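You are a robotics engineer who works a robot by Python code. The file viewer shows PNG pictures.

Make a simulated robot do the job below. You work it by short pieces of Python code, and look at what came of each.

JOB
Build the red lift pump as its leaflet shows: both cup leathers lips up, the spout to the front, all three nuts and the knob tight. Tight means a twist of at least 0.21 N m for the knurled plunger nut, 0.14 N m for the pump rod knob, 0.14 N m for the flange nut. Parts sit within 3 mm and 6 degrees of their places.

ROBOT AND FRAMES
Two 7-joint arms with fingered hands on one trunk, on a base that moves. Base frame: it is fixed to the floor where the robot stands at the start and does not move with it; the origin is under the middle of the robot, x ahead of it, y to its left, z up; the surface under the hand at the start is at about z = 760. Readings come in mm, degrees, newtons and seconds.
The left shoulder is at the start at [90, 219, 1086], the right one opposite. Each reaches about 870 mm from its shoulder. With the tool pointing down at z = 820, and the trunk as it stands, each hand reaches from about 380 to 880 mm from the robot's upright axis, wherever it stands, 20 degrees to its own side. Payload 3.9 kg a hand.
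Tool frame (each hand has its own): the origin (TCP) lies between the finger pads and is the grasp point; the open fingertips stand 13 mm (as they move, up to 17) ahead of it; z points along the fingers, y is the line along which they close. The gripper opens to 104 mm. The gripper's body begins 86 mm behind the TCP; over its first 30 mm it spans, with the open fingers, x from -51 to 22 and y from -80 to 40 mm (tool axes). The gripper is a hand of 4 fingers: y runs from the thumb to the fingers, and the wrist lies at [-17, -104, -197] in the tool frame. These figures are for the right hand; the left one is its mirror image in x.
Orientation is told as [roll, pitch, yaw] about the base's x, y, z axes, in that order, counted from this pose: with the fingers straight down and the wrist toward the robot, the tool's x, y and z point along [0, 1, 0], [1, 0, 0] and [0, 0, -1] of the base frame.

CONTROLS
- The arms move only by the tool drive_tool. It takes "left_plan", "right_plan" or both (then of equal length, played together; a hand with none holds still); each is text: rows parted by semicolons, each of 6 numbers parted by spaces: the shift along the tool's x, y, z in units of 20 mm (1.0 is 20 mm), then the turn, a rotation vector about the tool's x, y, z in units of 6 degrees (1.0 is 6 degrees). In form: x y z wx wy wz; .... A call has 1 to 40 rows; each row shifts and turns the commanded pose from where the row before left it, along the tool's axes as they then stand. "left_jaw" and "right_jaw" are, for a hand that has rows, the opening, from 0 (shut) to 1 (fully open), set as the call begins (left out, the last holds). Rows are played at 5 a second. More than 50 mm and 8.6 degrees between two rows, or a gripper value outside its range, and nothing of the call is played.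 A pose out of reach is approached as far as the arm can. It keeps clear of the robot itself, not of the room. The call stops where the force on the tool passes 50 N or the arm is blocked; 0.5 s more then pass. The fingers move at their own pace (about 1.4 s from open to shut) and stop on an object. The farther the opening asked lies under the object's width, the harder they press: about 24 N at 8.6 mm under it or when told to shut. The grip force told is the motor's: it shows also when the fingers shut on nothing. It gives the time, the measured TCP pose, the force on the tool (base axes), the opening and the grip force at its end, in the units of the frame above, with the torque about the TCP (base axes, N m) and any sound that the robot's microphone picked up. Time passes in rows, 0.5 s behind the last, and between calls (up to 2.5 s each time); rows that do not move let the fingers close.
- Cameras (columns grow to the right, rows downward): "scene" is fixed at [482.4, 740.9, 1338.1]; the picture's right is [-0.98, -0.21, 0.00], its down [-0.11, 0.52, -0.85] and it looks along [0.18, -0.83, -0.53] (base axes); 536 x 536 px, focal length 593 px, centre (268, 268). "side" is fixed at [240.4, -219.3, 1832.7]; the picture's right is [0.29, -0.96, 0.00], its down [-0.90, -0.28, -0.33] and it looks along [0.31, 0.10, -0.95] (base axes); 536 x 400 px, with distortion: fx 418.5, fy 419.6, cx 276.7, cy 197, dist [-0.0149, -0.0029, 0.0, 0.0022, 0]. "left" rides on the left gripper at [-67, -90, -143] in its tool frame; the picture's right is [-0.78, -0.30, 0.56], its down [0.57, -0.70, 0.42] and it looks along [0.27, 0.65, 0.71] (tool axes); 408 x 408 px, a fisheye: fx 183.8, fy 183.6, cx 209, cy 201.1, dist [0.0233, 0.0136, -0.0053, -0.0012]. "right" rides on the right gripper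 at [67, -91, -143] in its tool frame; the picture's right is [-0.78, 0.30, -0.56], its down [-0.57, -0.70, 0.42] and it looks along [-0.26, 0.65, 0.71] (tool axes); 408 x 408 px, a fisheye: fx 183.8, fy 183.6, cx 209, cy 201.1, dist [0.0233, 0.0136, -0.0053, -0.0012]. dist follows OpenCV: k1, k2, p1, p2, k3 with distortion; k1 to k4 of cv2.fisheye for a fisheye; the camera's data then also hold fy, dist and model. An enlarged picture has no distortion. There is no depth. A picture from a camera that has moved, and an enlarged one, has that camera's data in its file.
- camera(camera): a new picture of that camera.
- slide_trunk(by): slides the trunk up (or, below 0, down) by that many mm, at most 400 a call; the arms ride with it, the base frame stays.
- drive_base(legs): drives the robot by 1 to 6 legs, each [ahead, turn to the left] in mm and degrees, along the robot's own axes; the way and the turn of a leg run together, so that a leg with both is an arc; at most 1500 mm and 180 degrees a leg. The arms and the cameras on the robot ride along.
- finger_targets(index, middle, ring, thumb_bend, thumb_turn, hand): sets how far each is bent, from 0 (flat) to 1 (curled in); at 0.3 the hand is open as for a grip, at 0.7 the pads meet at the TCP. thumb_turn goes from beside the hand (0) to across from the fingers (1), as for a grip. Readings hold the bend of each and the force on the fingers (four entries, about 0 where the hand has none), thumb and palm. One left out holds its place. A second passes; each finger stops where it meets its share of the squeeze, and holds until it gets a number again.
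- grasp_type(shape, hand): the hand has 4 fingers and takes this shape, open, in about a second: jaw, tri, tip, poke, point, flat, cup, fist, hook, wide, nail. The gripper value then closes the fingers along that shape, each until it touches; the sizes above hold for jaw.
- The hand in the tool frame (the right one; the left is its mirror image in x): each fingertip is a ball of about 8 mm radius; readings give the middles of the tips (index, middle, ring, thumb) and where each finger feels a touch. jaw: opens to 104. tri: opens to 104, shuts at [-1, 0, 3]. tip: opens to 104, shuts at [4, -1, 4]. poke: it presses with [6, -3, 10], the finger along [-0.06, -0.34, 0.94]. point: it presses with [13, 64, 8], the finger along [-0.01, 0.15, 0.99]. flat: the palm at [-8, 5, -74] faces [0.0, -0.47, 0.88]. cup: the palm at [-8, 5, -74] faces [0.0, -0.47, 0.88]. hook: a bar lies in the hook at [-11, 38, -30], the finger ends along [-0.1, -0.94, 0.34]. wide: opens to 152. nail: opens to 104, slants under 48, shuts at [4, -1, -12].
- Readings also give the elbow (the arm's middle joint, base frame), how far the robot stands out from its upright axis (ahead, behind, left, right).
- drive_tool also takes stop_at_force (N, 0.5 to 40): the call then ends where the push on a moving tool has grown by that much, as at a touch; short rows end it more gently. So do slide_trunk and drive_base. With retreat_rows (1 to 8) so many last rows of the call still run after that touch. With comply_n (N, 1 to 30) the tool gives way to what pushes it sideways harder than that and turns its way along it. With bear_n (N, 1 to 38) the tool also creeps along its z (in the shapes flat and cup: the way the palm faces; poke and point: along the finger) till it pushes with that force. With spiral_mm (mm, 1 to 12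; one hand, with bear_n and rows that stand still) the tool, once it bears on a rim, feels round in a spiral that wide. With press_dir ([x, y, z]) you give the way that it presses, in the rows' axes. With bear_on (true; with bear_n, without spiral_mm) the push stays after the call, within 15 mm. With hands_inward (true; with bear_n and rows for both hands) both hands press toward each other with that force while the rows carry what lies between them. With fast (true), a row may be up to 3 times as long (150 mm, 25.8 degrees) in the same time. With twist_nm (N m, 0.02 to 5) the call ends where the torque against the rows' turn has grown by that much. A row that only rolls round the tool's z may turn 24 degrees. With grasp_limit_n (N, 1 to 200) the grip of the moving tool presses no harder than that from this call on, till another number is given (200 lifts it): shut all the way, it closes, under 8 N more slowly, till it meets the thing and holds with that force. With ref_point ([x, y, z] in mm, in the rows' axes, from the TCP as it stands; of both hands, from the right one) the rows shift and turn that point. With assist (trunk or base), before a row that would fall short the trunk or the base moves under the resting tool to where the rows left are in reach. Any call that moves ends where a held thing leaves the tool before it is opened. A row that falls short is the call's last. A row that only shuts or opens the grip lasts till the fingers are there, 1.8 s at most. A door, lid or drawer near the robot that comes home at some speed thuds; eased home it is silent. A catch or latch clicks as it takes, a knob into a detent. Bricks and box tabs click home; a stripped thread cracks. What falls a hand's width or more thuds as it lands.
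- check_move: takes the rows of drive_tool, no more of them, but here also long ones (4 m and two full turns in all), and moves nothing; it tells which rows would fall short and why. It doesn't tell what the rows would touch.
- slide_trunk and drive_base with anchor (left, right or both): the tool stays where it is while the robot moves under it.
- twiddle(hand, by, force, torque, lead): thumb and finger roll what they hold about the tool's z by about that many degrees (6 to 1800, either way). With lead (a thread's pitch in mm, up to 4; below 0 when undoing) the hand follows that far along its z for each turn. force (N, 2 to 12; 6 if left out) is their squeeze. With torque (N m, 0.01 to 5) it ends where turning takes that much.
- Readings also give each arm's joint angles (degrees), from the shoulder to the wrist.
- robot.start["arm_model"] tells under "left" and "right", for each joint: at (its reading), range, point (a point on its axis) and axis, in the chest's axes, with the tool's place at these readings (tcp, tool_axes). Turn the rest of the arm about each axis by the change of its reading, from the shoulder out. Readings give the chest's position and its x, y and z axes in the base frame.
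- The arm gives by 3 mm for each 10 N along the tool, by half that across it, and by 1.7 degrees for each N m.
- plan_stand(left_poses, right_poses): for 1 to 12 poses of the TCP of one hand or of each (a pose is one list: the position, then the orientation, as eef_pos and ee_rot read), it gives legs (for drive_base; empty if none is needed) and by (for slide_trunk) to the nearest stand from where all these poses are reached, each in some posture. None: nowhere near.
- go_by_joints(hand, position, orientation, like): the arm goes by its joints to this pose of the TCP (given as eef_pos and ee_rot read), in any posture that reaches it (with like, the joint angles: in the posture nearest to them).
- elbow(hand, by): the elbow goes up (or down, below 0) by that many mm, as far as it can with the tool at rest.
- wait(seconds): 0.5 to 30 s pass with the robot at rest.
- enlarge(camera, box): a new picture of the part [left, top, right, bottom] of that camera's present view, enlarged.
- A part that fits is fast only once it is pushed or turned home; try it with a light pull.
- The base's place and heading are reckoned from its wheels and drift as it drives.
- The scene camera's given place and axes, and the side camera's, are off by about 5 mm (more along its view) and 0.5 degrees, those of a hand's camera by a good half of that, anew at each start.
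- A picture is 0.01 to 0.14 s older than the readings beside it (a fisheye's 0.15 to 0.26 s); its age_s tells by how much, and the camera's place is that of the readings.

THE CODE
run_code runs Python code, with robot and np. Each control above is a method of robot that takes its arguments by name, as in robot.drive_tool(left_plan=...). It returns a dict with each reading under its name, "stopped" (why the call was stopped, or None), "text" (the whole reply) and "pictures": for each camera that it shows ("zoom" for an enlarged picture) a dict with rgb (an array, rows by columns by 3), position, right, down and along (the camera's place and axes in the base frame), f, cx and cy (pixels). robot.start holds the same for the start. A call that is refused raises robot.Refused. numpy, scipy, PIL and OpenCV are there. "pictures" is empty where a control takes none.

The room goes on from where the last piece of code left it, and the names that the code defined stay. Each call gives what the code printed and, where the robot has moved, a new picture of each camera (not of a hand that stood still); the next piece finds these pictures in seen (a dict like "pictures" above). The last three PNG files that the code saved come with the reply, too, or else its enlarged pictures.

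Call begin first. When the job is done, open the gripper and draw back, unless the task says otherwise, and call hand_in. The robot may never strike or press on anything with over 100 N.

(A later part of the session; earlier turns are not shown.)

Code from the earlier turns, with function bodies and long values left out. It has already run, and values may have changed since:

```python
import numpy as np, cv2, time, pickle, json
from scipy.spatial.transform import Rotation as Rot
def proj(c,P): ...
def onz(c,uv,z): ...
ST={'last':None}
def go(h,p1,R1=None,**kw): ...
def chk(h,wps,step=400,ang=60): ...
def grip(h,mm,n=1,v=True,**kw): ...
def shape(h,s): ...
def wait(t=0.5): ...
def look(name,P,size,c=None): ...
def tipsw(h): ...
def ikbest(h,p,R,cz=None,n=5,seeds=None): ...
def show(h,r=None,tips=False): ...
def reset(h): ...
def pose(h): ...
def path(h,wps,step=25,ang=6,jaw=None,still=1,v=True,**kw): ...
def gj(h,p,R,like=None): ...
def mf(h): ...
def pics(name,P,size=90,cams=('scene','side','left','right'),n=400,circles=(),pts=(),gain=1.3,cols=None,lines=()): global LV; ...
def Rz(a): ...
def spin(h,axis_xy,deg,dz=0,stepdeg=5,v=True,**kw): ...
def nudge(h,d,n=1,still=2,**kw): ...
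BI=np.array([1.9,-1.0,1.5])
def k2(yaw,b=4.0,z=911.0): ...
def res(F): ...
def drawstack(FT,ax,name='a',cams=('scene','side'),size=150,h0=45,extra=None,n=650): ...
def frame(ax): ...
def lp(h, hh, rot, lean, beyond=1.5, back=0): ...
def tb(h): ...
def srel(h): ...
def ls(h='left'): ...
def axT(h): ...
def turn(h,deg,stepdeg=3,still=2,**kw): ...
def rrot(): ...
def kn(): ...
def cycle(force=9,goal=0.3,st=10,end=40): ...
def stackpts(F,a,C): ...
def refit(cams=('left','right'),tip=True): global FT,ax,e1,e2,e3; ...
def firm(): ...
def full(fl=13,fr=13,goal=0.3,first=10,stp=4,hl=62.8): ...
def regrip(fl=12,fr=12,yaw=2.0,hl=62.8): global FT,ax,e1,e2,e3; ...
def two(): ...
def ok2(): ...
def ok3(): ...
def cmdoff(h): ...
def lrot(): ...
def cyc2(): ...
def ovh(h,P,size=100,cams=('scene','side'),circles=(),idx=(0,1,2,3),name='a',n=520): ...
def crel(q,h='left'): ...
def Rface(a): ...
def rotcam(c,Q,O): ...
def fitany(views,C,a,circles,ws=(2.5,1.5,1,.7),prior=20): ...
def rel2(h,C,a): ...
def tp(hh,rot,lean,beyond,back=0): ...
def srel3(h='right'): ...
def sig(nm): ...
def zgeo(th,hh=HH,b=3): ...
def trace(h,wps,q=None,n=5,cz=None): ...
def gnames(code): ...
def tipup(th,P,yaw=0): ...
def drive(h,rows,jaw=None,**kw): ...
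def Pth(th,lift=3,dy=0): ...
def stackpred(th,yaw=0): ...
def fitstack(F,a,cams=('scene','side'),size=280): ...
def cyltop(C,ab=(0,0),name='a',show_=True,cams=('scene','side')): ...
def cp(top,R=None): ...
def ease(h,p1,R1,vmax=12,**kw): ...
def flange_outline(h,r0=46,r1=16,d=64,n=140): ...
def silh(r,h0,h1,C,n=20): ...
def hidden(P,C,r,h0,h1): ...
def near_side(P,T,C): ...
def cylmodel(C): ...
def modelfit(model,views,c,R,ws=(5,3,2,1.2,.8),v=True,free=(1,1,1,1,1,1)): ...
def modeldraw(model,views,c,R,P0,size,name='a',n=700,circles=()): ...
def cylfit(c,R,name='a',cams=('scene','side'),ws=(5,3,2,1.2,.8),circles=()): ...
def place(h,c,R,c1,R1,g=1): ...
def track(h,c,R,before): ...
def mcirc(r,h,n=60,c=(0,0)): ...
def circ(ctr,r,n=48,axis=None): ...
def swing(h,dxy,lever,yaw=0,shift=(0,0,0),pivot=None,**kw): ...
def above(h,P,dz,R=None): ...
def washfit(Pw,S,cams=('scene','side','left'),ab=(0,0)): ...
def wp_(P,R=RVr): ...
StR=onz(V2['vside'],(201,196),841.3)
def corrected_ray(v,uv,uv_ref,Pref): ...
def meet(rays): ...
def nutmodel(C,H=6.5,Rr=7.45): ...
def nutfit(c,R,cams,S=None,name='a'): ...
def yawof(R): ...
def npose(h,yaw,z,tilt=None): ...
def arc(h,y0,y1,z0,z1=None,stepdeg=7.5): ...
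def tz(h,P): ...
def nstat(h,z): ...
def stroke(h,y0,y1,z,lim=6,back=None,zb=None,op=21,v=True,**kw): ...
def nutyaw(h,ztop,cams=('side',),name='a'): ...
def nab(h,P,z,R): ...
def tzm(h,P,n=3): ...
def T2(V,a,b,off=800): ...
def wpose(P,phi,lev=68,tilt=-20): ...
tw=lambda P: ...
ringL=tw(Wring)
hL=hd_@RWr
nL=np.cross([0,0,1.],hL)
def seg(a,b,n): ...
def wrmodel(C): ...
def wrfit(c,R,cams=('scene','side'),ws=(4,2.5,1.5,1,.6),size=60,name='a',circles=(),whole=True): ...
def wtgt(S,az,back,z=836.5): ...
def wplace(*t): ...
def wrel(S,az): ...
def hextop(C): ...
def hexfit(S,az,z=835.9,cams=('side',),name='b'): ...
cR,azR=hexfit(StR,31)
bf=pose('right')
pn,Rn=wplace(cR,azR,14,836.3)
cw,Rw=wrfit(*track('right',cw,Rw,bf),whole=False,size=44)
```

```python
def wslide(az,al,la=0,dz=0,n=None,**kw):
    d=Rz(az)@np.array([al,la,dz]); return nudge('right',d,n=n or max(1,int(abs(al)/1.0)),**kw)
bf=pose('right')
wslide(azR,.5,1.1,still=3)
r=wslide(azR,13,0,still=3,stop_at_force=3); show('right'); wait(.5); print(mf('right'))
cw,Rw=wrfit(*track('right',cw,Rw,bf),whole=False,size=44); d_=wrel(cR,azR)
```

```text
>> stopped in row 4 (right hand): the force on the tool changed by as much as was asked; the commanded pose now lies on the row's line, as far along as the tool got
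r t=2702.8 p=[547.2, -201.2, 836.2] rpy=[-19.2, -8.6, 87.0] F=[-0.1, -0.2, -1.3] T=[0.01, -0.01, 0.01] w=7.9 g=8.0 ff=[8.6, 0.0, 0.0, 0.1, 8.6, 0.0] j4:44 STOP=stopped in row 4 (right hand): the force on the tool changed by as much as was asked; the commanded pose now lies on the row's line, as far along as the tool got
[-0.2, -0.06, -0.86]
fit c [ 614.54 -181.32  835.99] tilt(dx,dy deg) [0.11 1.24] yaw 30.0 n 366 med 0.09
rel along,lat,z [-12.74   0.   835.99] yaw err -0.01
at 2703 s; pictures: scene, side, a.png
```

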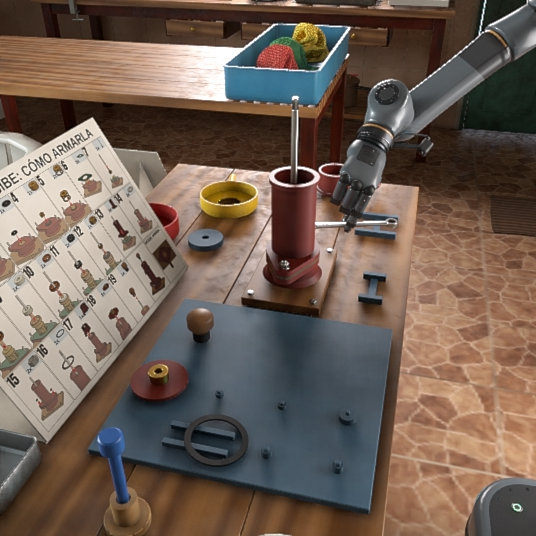

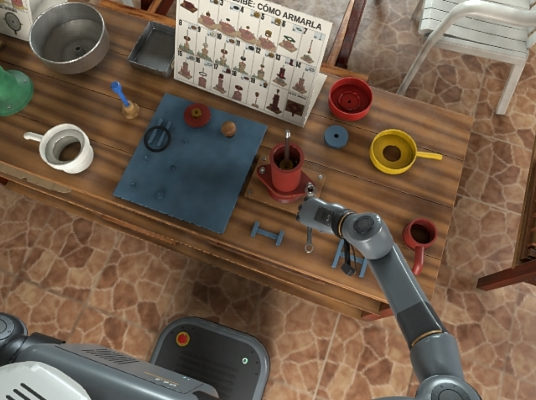

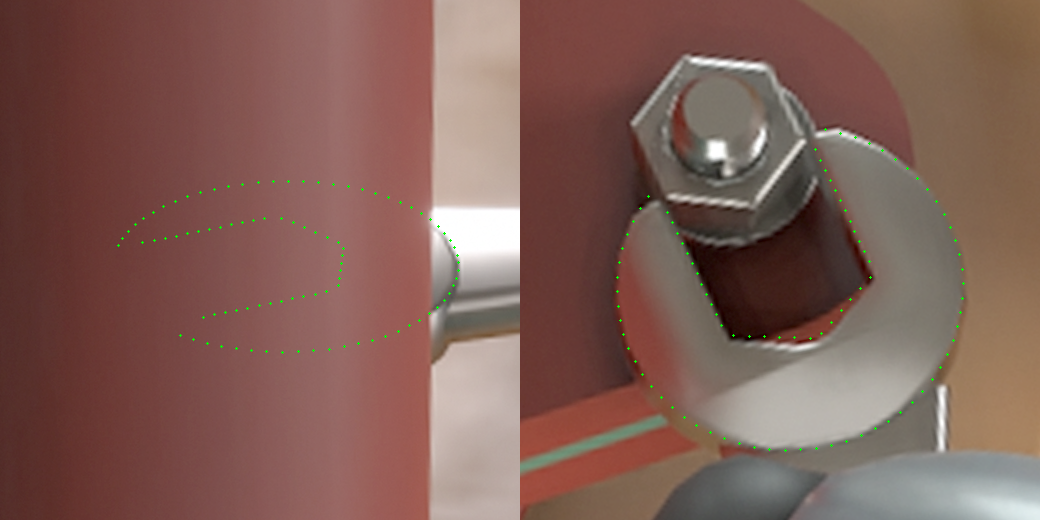

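```python
bf=pose('right')
wslide(azR,-1,0,1.5,n=2,still=3)
r=wslide(azR,13,0,still=3,stop_at_force=3); show('right'); wait(.5); print(mf('right'))
cw,Rw=wrfit(*track('right',cw,Rw,bf),whole=False,size=44); d_=wrel(cR,azR)
```

```text
r t=2707.8 p=[558.5, -194.4, 836.9] rpy=[-19.2, -8.6, 87.0] F=[-0.1, 0.0, -0.8] T=[0.01, 0.01, 0.05] w=8.0 g=8.4 ff=[7.8, 0.0, 0.1, 0.0, 7.8, 0.0] j4:46
[-0.7, -0.25, -0.73]
fit c [ 625.18 -174.94  836.99] tilt(dx,dy deg) [0.86 1.56] yaw 31.04 n 363 med 0.09
rel along,lat,z [ -0.33   0.2  836.99] yaw err 1.03
at 2708 s; pictures: scene, right, side, a.png
```

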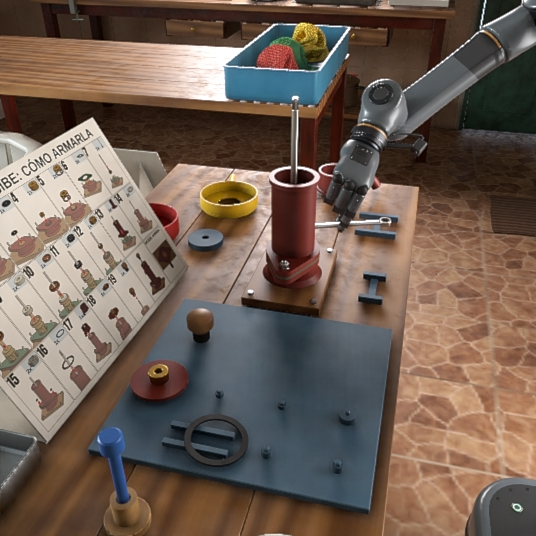

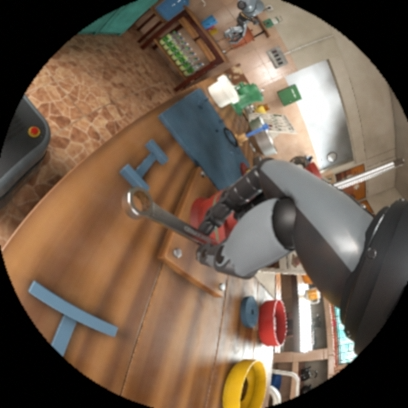

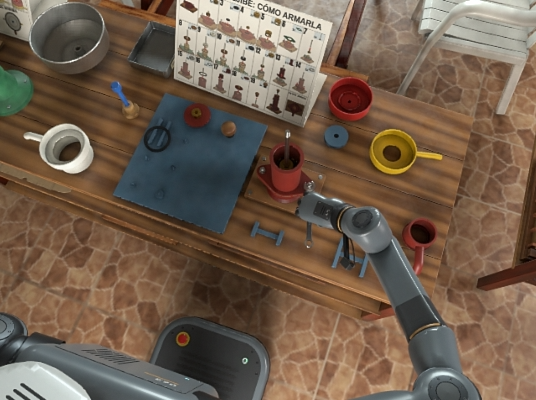

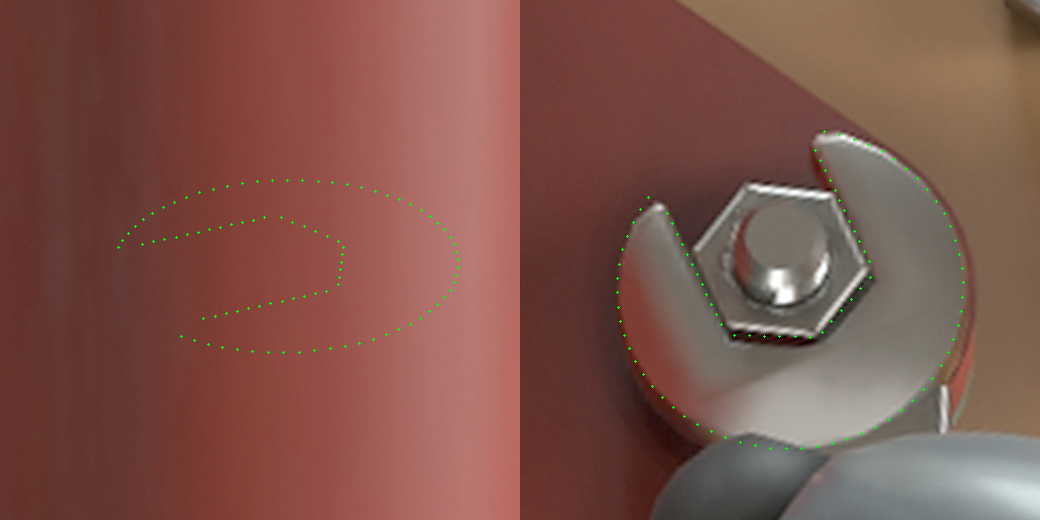

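```python
def tzF(h,P,n=3):
    T=[];Fs=[]
    for i in range(n):
        wait(.5); T.append(tz(h,P)); Fs.append(mf(h))
    return round(float(np.mean(T)),3),np.mean(Fs,0).round(2)
def wturn(c,az,steps,step=4,goal=.25):
    P=np.r_[c[:2],833]
    for k in range(steps):
        r=spin('right',c[:2]-BI[:2],-step,stepdeg=1,v=False,still=1,stop_at_force=8); T_,F_=tzF('right',P); az-=step
        print(k,'hand az',round(az,1),'T',T_,F_,ST['last']['right_finger forces'],r['stopped'] or '')
        if T_>goal or r['stopped']: break
    return az
print(tzF('right',np.r_[cR[:2],833])); bf=pose('right')
azh=wturn(cR,30,5)
cw,Rw=wrfit(*track('right',cw,Rw,bf),whole=False,size=44); c_,azn=hexfit(StR,yawof(Rw)+4); wrel(cR,azn)
```

```text
(-0.008, array([-0.66, -0.03, -0.84]))
0 hand az 26 T 0.069 [-0.77 -0.75 -0.68] [8.1, 0.0, 0.0, 0.1, 8.4, 0.0] 
1 hand az 22 T 0.013 [-0.45 -0.18 -0.65] [8.1, 0.0, 0.1, 0.1, 8.2, 0.0] 
2 hand az 18 T 0.001 [-0.49 -0.16 -0.65] [8.1, 0.1, 0.1, 0.0, 8.3, 0.0] 
3 hand az 14 T -0.001 [ 0.08 -0.08 -0.81] [8.1, 0.1, 0.1, 0.0, 8.3, 0.1] 
4 hand az 10 T 0.009 [ 0.77 -0.34 -0.73] [8.0, 0.0, 0.0, 0.0, 8.2, 0.1] 
fit c [ 624.33 -175.15  837.46] tilt(dx,dy deg) [ 0.68 -1.3 ] yaw 10.96 n 369 med 0.09
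fit c [ 625.59 -175.    835.9 ] tilt(dx,dy deg) [0. 0.] yaw 12.34 n 72 med 0.17
rel along,lat,z [ -1.25   0.07 837.46] yaw err -1.38
at 2724 s; pictures: scene, right, side, a.png, b.png
```

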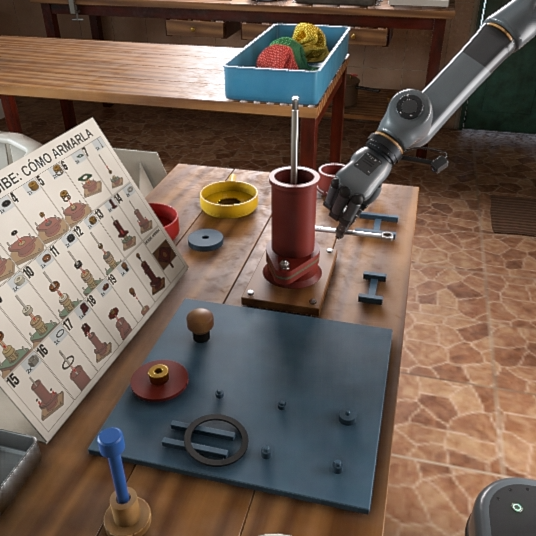

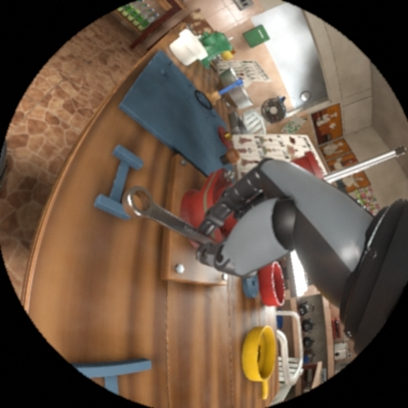

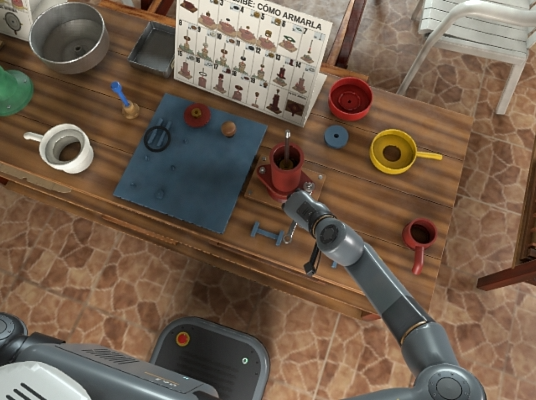

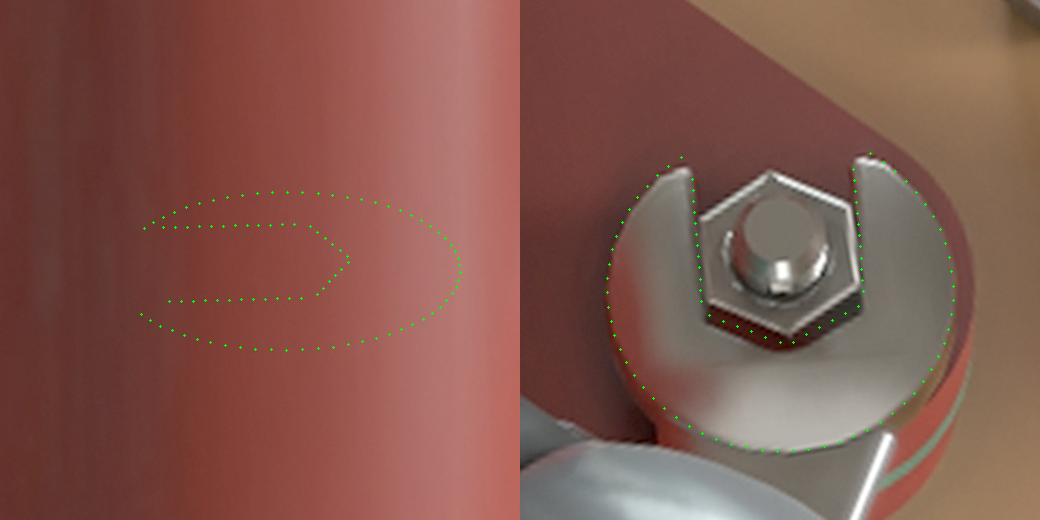

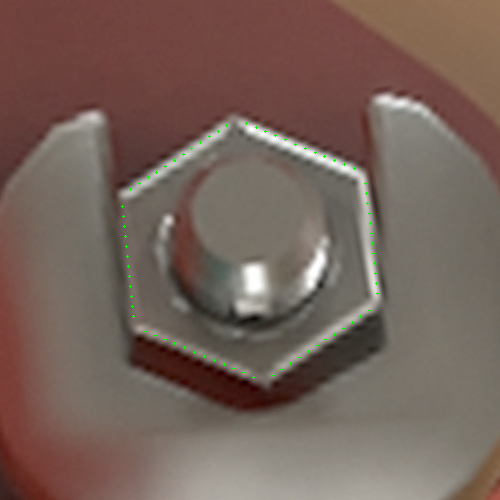

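```python
ZW=837.3
def wreset(c,az_old,az_new,show_=False):
    global cw,Rw
    bf=pose('right'); c0,R0_=cw.copy(),Rw.copy()
    r=wslide(az_old,-19,0,.3,n=8,still=1,stop_at_force=5); assert not r['stopped']
    n=max(1,int(abs(az_new-az_old)/8)+1)
    w_=[wplace(c,a,19,ZW) for a in np.linspace(az_old,az_new,n+1)[1:]]
    w_=[place('right',*track('right',c0,R0_,bf),*wtgt(c,a,19,ZW)) for a in np.linspace(az_old,az_new,n+1)[1:]]
    t_=chk('right',w_); assert 'every row' in t_,t_
    path('right',w_,step=15,ang=5,still=4,v=False)
    cw,Rw=wrfit(*track('right',c0,R0_,bf),whole=show_,size=44); wrel(c,az_new)
def walign(c,az,back=14.5,it=3):
    global cw,Rw
    for i in range(it):
        bf=pose('right'); Rl_=Rw if np.degrees(np.arccos(Rw[2,2]))>2.5 else Rz(yawof(Rw))
        pn,Rn=place('right',cw,Rl_,*wtgt(c,az,back,ZW))
        if i==0 or abs((yawof(Rw)-az+180)%360-180)>1.2: path('right',[(pn,Rn)],step=2,ang=1.5,still=4,stop_at_force=2.5,v=False)
        else: nudge('right',wtgt(c,az,back,ZW)[0]-cw,still=4)
        cw,Rw=wrfit(*track('right',cw,Rw,bf),whole=False,size=44,ws=(3,2,1.2,.8,.6)); d=wrel(c,az)
        if abs(d[1])<.35 and abs(d[2]-ZW)<.7 and abs((yawof(Rw)-az+180)%360-180)<1.3: break
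    return d
def winsert(c,az):
    global cw,Rw
    d=Rz(az).T@(cw-np.r_[c[:2],0]); bf=pose('right')
    r=wslide(az,-d[0]-.3,0,still=3,stop_at_force=3.5); wait(.5); print(mf('right'))
    cw,Rw=wrfit(*track('right',cw,Rw,bf),whole=False,size=44,ws=(3,2,1.2,.8,.6)); return wrel(c,az)
wreset(cR,12.3,72.3,True); c_,azn=hexfit(StR,72.3,name='c'); d_=walign(cR,azn)
```

```text
>> stopped in row 20 (right hand): the held thing left the tool; the commanded pose is now the measured one
fit c [ 622.1  -191.95  837.53] tilt(dx,dy deg) [0.37 1.04] yaw 70.1 n 334 med 0.07
rel along,lat,z [-17.25  -1.87 837.53] yaw err -2.2
fit c [ 625.53 -175.    835.9 ] tilt(dx,dy deg) [0. 0.] yaw 71.66 n 72 med 0.19
fit c [ 623.16 -190.86  837.02] tilt(dx,dy deg) [2.1  0.48] yaw 70.11 n 341 med 0.07
rel along,lat,z [-15.86  -2.72 837.02] yaw err -1.56
fit c [ 623.07 -190.85  836.79] tilt(dx,dy deg) [1.67 1.08] yaw 70.31 n 336 med 0.07
rel along,lat,z [-15.88  -2.63 836.79] yaw err -1.35
fit c [ 622.76 -191.04  834.82] tilt(dx,dy deg) [3.36 0.76] yaw 69.77 n 342 med 0.07
rel along,lat,z [-16.16  -2.39 834.82] yaw err -1.9
at 2745 s; pictures: scene, right, side, b.png, c.png, a.png
```

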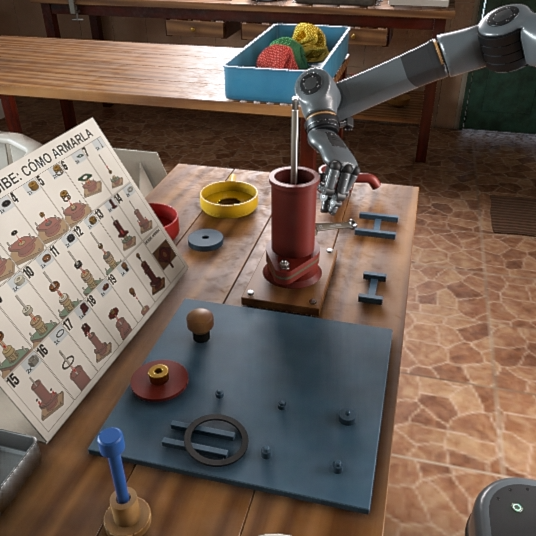

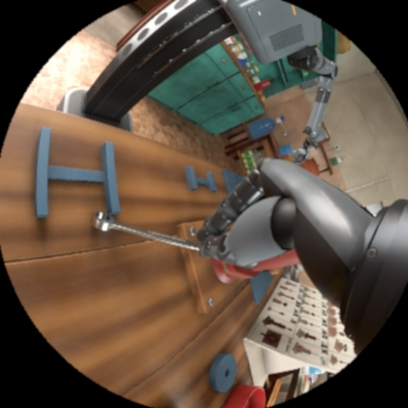

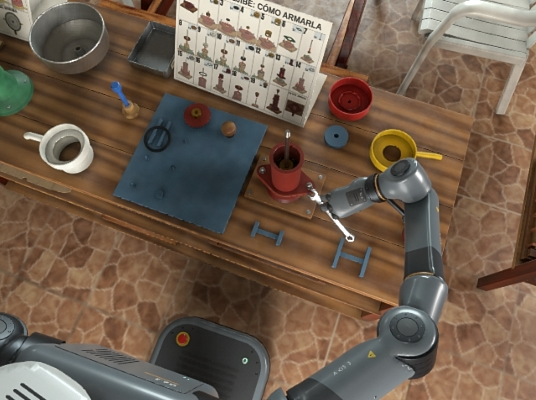

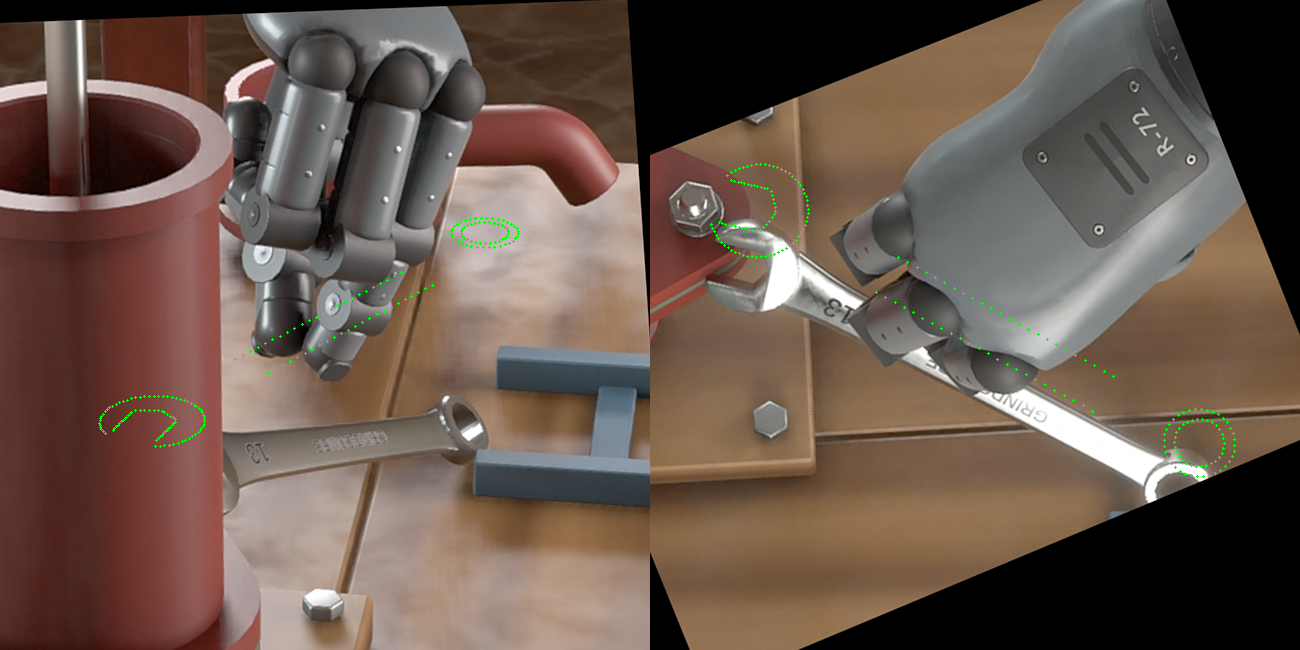

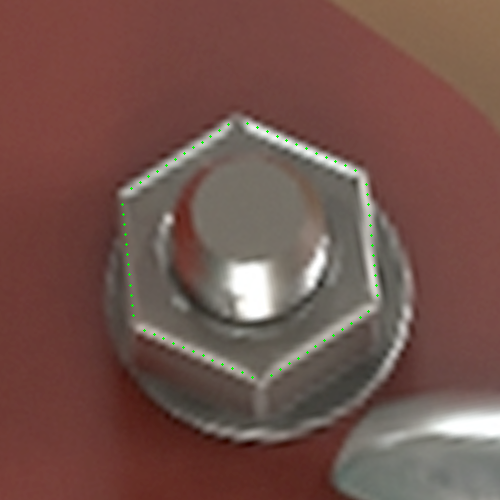

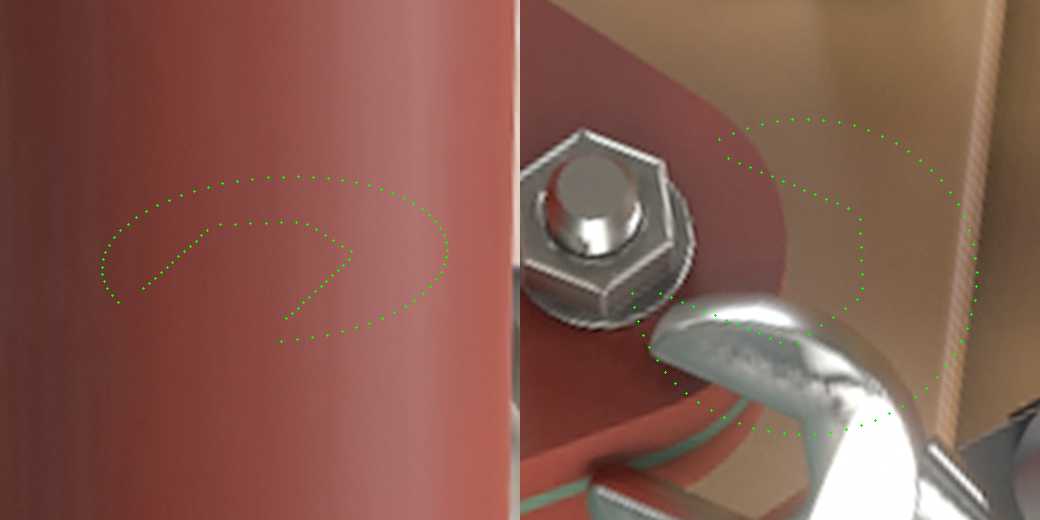

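```python
print(ST['last']['text'][-600:]); show('right',tips=True)
reset('right'); p_,R_=pose('right')
w_=[(p_+[0,-10,50],R_),(np.array([560,-330,950.]),Rz(-50)@R_)]
t_=chk('right',w_); assert 'every row' in t_,t_
path('right',w_,step=15); print(ST['last']['right_joint angles'])
V1=pics('a',np.array([575,-240,800.]),size=220,cams=('scene','side'),n=800)
```

```text
ght_finger forces: [0.0, 0.0, 0.1, 0.0, 0.1, 0.1]
right_fingertips: [[7.1, 2.0, 4.2], [-11.3, -4.4, -46.1], [-30.4, -7.2, -53.7], [-1.8, -8.5, 4.3]]
right_joint angles: [69.3, 60.8, -93.8, 54.7, -27.1, 84.5, 32.4]
right_elbow: [305.5, -416.5, 1112.4]
right joints allow a turn about the tool's z of: [260.0, -360.0]
trunk travel left (down, up): [-580.0, 360.0]
robot x, y, heading: [-0.8, -0.2, -0.2]
stands out: [682.0, 235.0, 794.0, 492.0]
chest position: [-0.1, 0.1, 1127.7]
chest axes: [[1.0, -0.0017, -0.0002], [0.0017, 1.0, -0.0001], [0.0002, 0.0001, 1.0]]
stops so far: 2, the hardest at 79 N
r t=2741.7 p=[583.0, -245.8, 837.3] rpy=[-20.5, -7.6, 132.6] F=[0.3, 0.7, 0.0] T=[-0.02, -0.04, -0.01] w=0.0 g=7.4 ff=[0.0, 0.0, 0.1, 0.0, 0.1, 0.1] j6:30
   tips=[[7.1, 2.0, 4.2], [-11.3, -4.4, -46.1], [-30.4, -7.2, -53.7], [-1.8, -8.5, 4.3]] bend=[0.7, 0.93, 0.95, 0.7, 1.0]
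r t=2750.6 p=[560.1, -329.8, 951.3] rpy=[-20.4, -7.6, 82.6] F=[0.0, -0.2, -0.4] T=[-0.02, 0.02, -0.01] w=0.0 g=7.4 ff=[0.1, 0.0, 0.0, 0.0, 0.0, 0.0] j2:48
[68.0, 98.5, -87.1, 93.3, -23.2, 49.6, 68.6]
at 2753 s; pictures: scene, right, side, a.png
```

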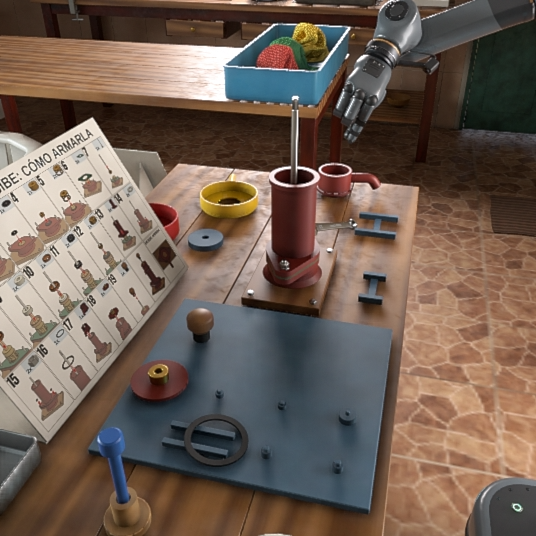

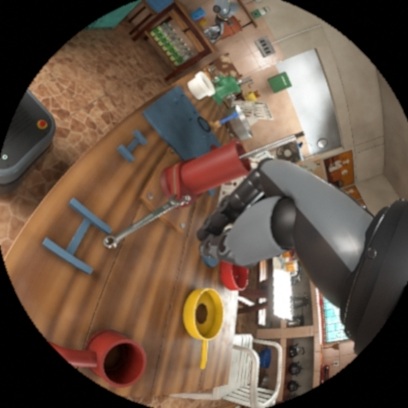

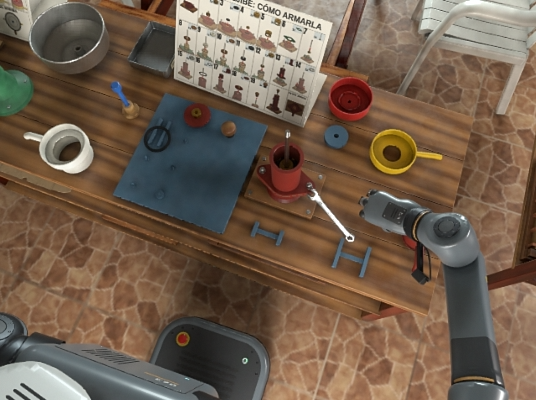

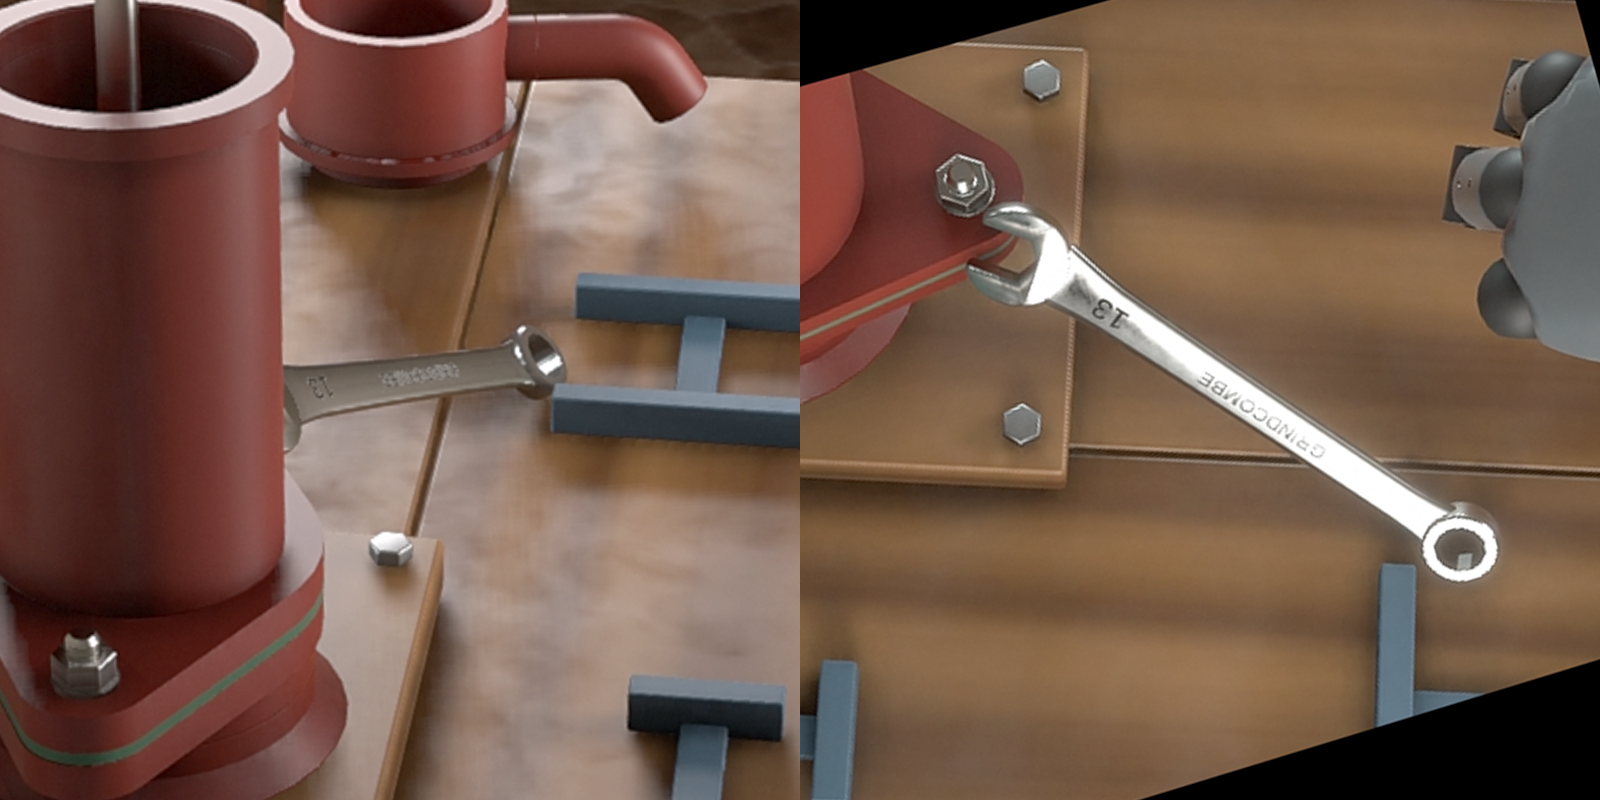

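```python
Xr=T2(V1,(542,356),(1460,549)); X13=T2(V1,(320,387),(1110,313)); Xg=T2(V1,(455,372),(1317,452))
hv=(X13-Xr)/np.linalg.norm(X13-Xr); print(hv)
best=[]
Vs=[look(k,(Xr+X13)/2+hv*15,220) for k in ('scene','side')]
for roll in (-70,-55,-40,-25,25,40,55):
    n0=np.cross([0,0,1.],hv); n0/=np.linalg.norm(n0); A=Rot.from_rotvec(hv*np.radians(roll)).as_matrix()@np.array([hv,n0,np.cross(hv,n0)]).T
    R=A@np.array([hL,nL,[0,0,1.]]); c=Xr-R@ringL
    print(roll,[np.round(proj(V1['vside'],(c+R@np.array([9,s*6.9,0]))[None])[0]).tolist() for s in (1,-1)]); best.append((c,R))
```

```text
[ 539.7 -312.8  776.6] [0.25, 0.25]
[ 594.3 -215.2  816.6] [0.07, 0.07]
[ 562.5 -272.5  792. ] [0.17, 0.17]
[0.46 0.82 0.34]
-70 [[178.0, 250.0], [187.0, 221.0]]
-55 [[174.0, 258.0], [186.0, 220.0]]
-40 [[171.0, 265.0], [186.0, 221.0]]
-25 [[169.0, 269.0], [185.0, 222.0]]
25 [[176.0, 268.0], [181.0, 227.0]]
40 [[181.0, 262.0], [180.0, 229.0]]
55 [[187.0, 255.0], [179.0, 230.0]]
at 2756 s; pictures: 4957_zoom.png, 4959_zoom.png
```

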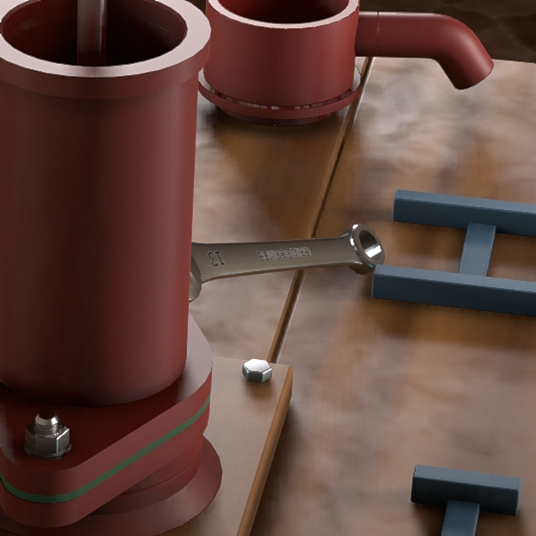

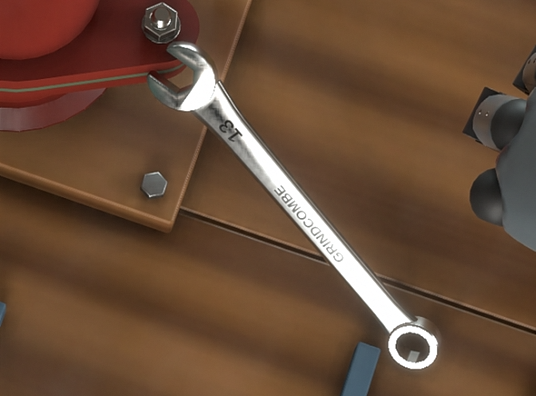

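```python
cw,Rw=wrfit(*best[2],ws=(2.5,1.5,1,.6))
GL=ringL*[1,1,0]+hL*78+[0,0,-2.6]   # grip point, handle mid-plane, wrench frame
OFFW={'right':np.array([3.6,-2.8,-6.3]),'left':np.array([-3.6,-2.8,-6.3])}
def wgrip(h,c,R,skew=12,dz=0):
    s=1 if h=='right' else -1
    x=R@hL*s; z=-R[:,2]; A=np.array([x,np.cross(z,x),z]).T@Rot.from_rotvec([0,0,np.radians(skew*s)]).as_matrix()
    return c+R@(GL+[0,0,dz])-BI-A@OFFW[h],A
pg,Rg=wgrip('right',cw,Rw); print(pg,Rg.round(2),(cw+Rw@GL).round(1))
d_=Rg@np.array([np.sin(np.radians(12)),np.cos(np.radians(12)),0]); print('pinch dir . handle',d_@(Rw@hL))
print([(round(o[0]),o[1].round().tolist(),o[2].round().tolist()) for o in ikbest('right',pg,Rg)])
for az in (130,100,70,40,15):
    p,R=wgrip('right',*wtgt(StR,az,0)); print(az,p.round(),[(round(o[0]),o[1].round().tolist()) for o in ikbest('right',p,R)][:3])
```

```text
fit c [ 606.79 -187.69  826.38] tilt(dx,dy deg) [-42.75   7.56] yaw 72.87 n 502 med 0.11
[ 579.36 -253.47  795.56] [[ 0.54  0.39  0.75]
 [ 0.69 -0.71 -0.13]
 [ 0.48  0.59 -0.65]] [ 577.4 -249.2  801.3]
pinch dir . handle 6.272709595039449e-17
[(35, [-7.0, 12.0, -22.0, 98.0, -72.0, -54.0, 116.0], [58.0, -273.0, 842.0]), (33, [-8.0, 10.0, -20.0, 98.0, -73.0, -52.0, 115.0], [55.0, -262.0, 840.0]), (31, [-9.0, 8.0, -19.0, 98.0, -75.0, -50.0, 114.0], [52.0, -252.0, 839.0]), (30, [-9.0, 7.0, -18.0, 98.0, -75.0, -49.0, 114.0], [51.0, -248.0, 839.0]), (10, [97.0, 35.0, -136.0, 104.0, -154.0, 94.0, 4.0], [373.0, -277.0, 1181.0])]
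130 [ 659. -243.  826.] [(47, [33.0, 49.0, -34.0, 97.0, 42.0, -63.0, 28.0]), (46, [37.0, 56.0, -42.0, 98.0, 46.0, -59.0, 33.0]), (40, [27.0, 29.0, -15.0, 95.0, 28.0, -75.0, 12.0])]
100 [ 620. -251.  826.] [(36, [35.0, 57.0, -46.0, 108.0, 29.0, -75.0, 72.0]), (36, [30.0, 51.0, -39.0, 107.0, 25.0, -79.0, 66.0]), (36, [61.0, 70.0, -67.0, 94.0, -128.0, 62.0, -113.0])]
70 [ 582. -238.  826.] [(34, [75.0, 65.0, -83.0, 97.0, -126.0, 81.0, -76.0]), (17, [20.0, -1.0, -9.0, 99.0, -30.0, -98.0, 54.0]), (16, [40.0, 54.0, -54.0, 111.0, 28.0, -99.0, 104.0])]
40 [ 555. -209.  826.] [(23, [88.0, 53.0, -98.0, 89.0, -108.0, 92.0, -46.0]), (6, [24.0, -13.0, -6.0, 89.0, -49.0, -109.0, 78.0]), (5, [62.0, 53.0, -75.0, 108.0, 54.0, -110.0, 145.0])]
15 [ 547. -177.  826.] [(18, [92.0, 42.0, -104.0, 76.0, -91.0, 97.0, -28.0])]
at 2760 s; pictures: b.png, a.png
```

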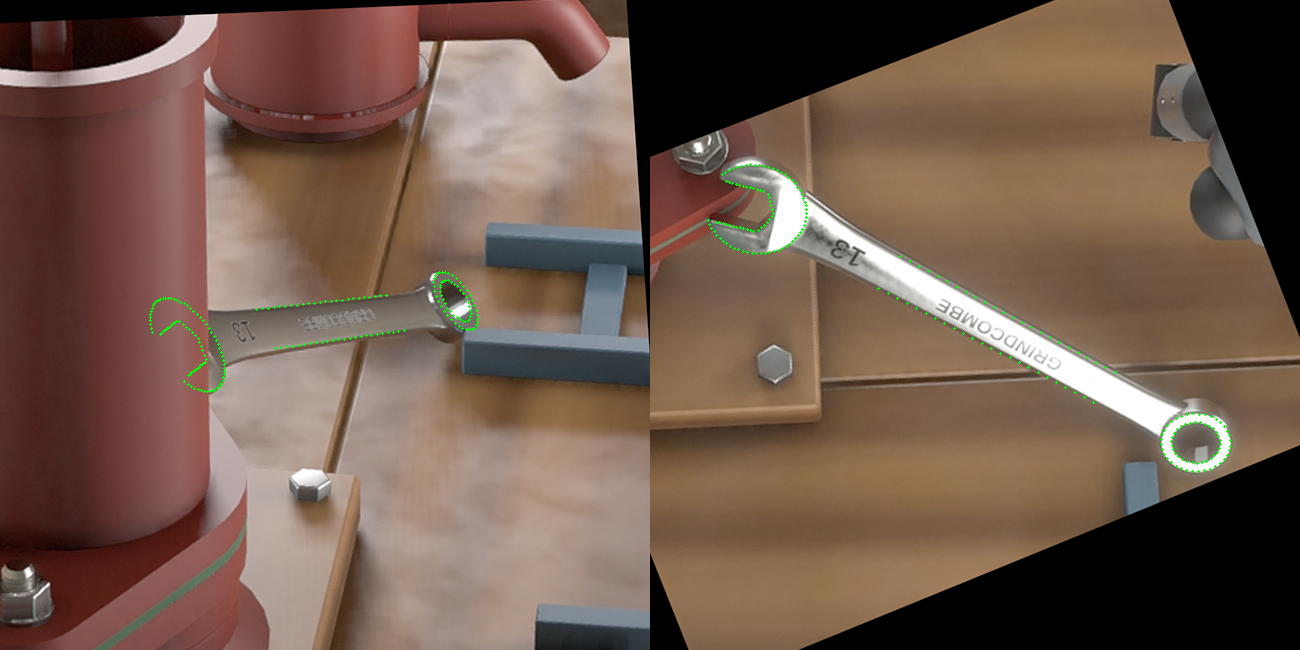

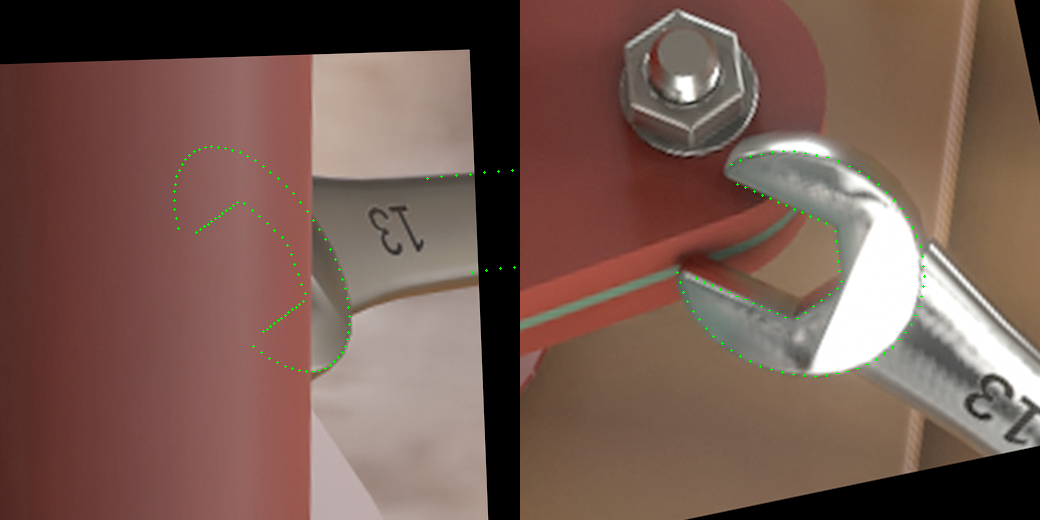

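```python
print(onz(V1['vside'],(266,470),783))
p_,R_=pose('right'); go('right',np.array([520,-480,1050.]),R_,step=25)
r=gj('right',np.array([520,-460,1020.]),Rg,like=[-10,40,-20,110,-60,-50,130])
shape('right','nail'); grip('right',24,n=2,v=False,grasp_limit_n=6); reset('right')
zg=Rg[:,2]
w_=[(pg-zg*70+[0,-40,60],Rg),(pg-zg*45,Rg),(pg-zg*20,Rg),(pg,Rg)]
t_=chk('right',w_); print(t_); assert 'every row' in t_
path('right',w_[:2],step=20,still=2); go('right',*w_[2],step=6,stop_at_force=3,still=3); print(pose('right')[0]-w_[2][0],ST['last']['right_joint angles'])
G_=cw+Rw@GL
ovh('right',G_,size=130,cams=('scene','side','right'),idx=(0,3))
```

```text
[ 559.81 -203.11  783.  ]
r t=2764.6 p=[520.3, -479.6, 1051.2] rpy=[-20.6, -7.8, 82.8] F=[-0.7, -0.4, 0.5] T=[0.0, 0.02, -0.01] w=0.0 g=8.1 ff=[0.0, 0.0, 0.0, 0.0, 0.1, 0.0] j6:38
r t=2768.5 p=[520.2, -461.6, 1021.2] rpy=[36.6, -36.0, -61.8] F=[-0.3, -0.3, -0.4] T=[-0.03, 0.01, 0.02] w=0.0 g=8.2 ff=[0.0, 0.0, 0.1, 0.0, 0.0, 0.0] j4:12
   q [-32.0, 74.0, 12.1, 131.9, -13.7, -60.0, 120.8] elbow [3.7, -502.4, 1061.0]
every row is in reach
right fingertips at the last pose, as now bent (base frame): [[581.0, -257.0, 818.0], [537.0, -251.0, 818.0], [519.0, -261.0, 812.0], [560.0, -235.0, 792.0]]
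r t=2775.9 p=[544.2, -246.2, 825.5] rpy=[36.4, -36.0, -61.5] F=[-0.1, 0.9, 0.3] T=[-0.01, -0.02, -0.02] w=24.6 g=0.1 ff=[0.1, 0.1, 0.0, 0.0, 0.0, 0.1] j6:30
r t=2777.7 p=[564.4, -250.0, 808.3] rpy=[36.4, -36.0, -61.5] F=[0.7, -0.4, -0.2] T=[-0.01, 0.01, 0.05] w=24.6 g=0.0 ff=[0.1, 0.1, 0.0, 0.1, 0.0, 0.0] j6:33
[-0.01  0.35 -0.13] [10.0, 45.4, -52.1, 105.9, -46.6, -82.2, 132.4]
at 2778 s; pictures: scene, right, side, a.png
```

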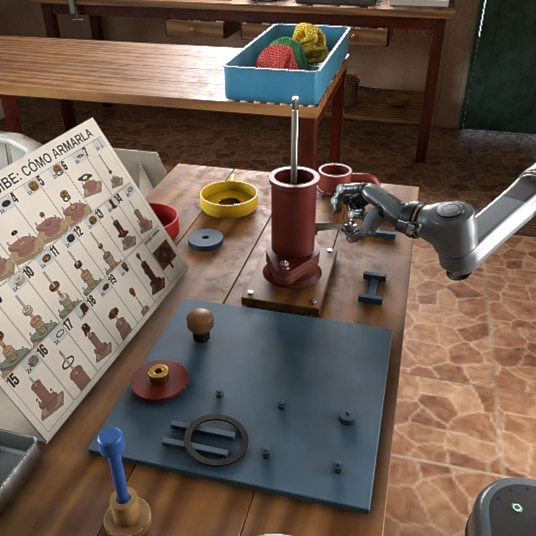

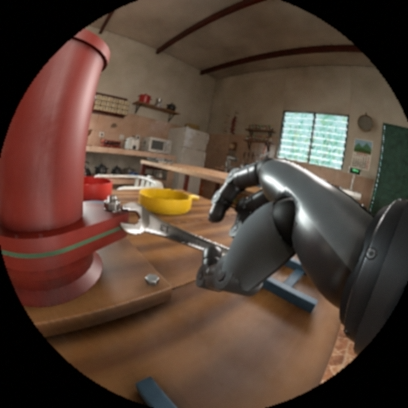

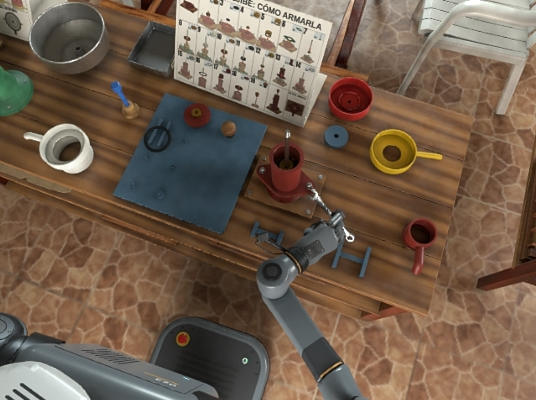

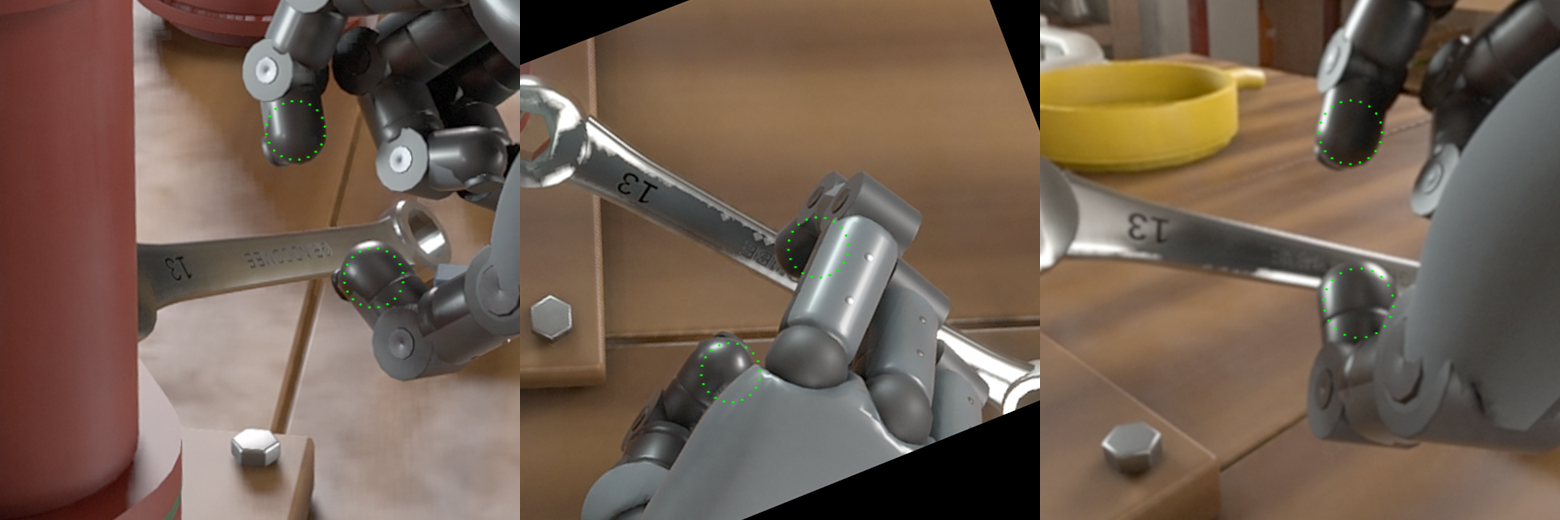

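```python
r=nudge('right',pg-pose('right')[0],n=7,still=4,stop_at_force=2); print(pose('right')[0]-pg); 
T_=(tipsw('right')[[0,3]]+BI-G_)@Rw@np.array([hL,nL,[0,0,1.]]).T; print(T_.round(1))
ovh('right',G_,size=70,cams=('scene','side','right'),idx=(0,3))
V2=pics('b',StR-[0,0,9],size=26,cams=('right',),n=600)
```

```text
[ 0.17  0.61 -0.13]
[[  0.8 -22.5   5.9]
 [  0.8  19.7   6.7]]
at 2780 s; pictures: scene, right, side, a.png, b.png
```

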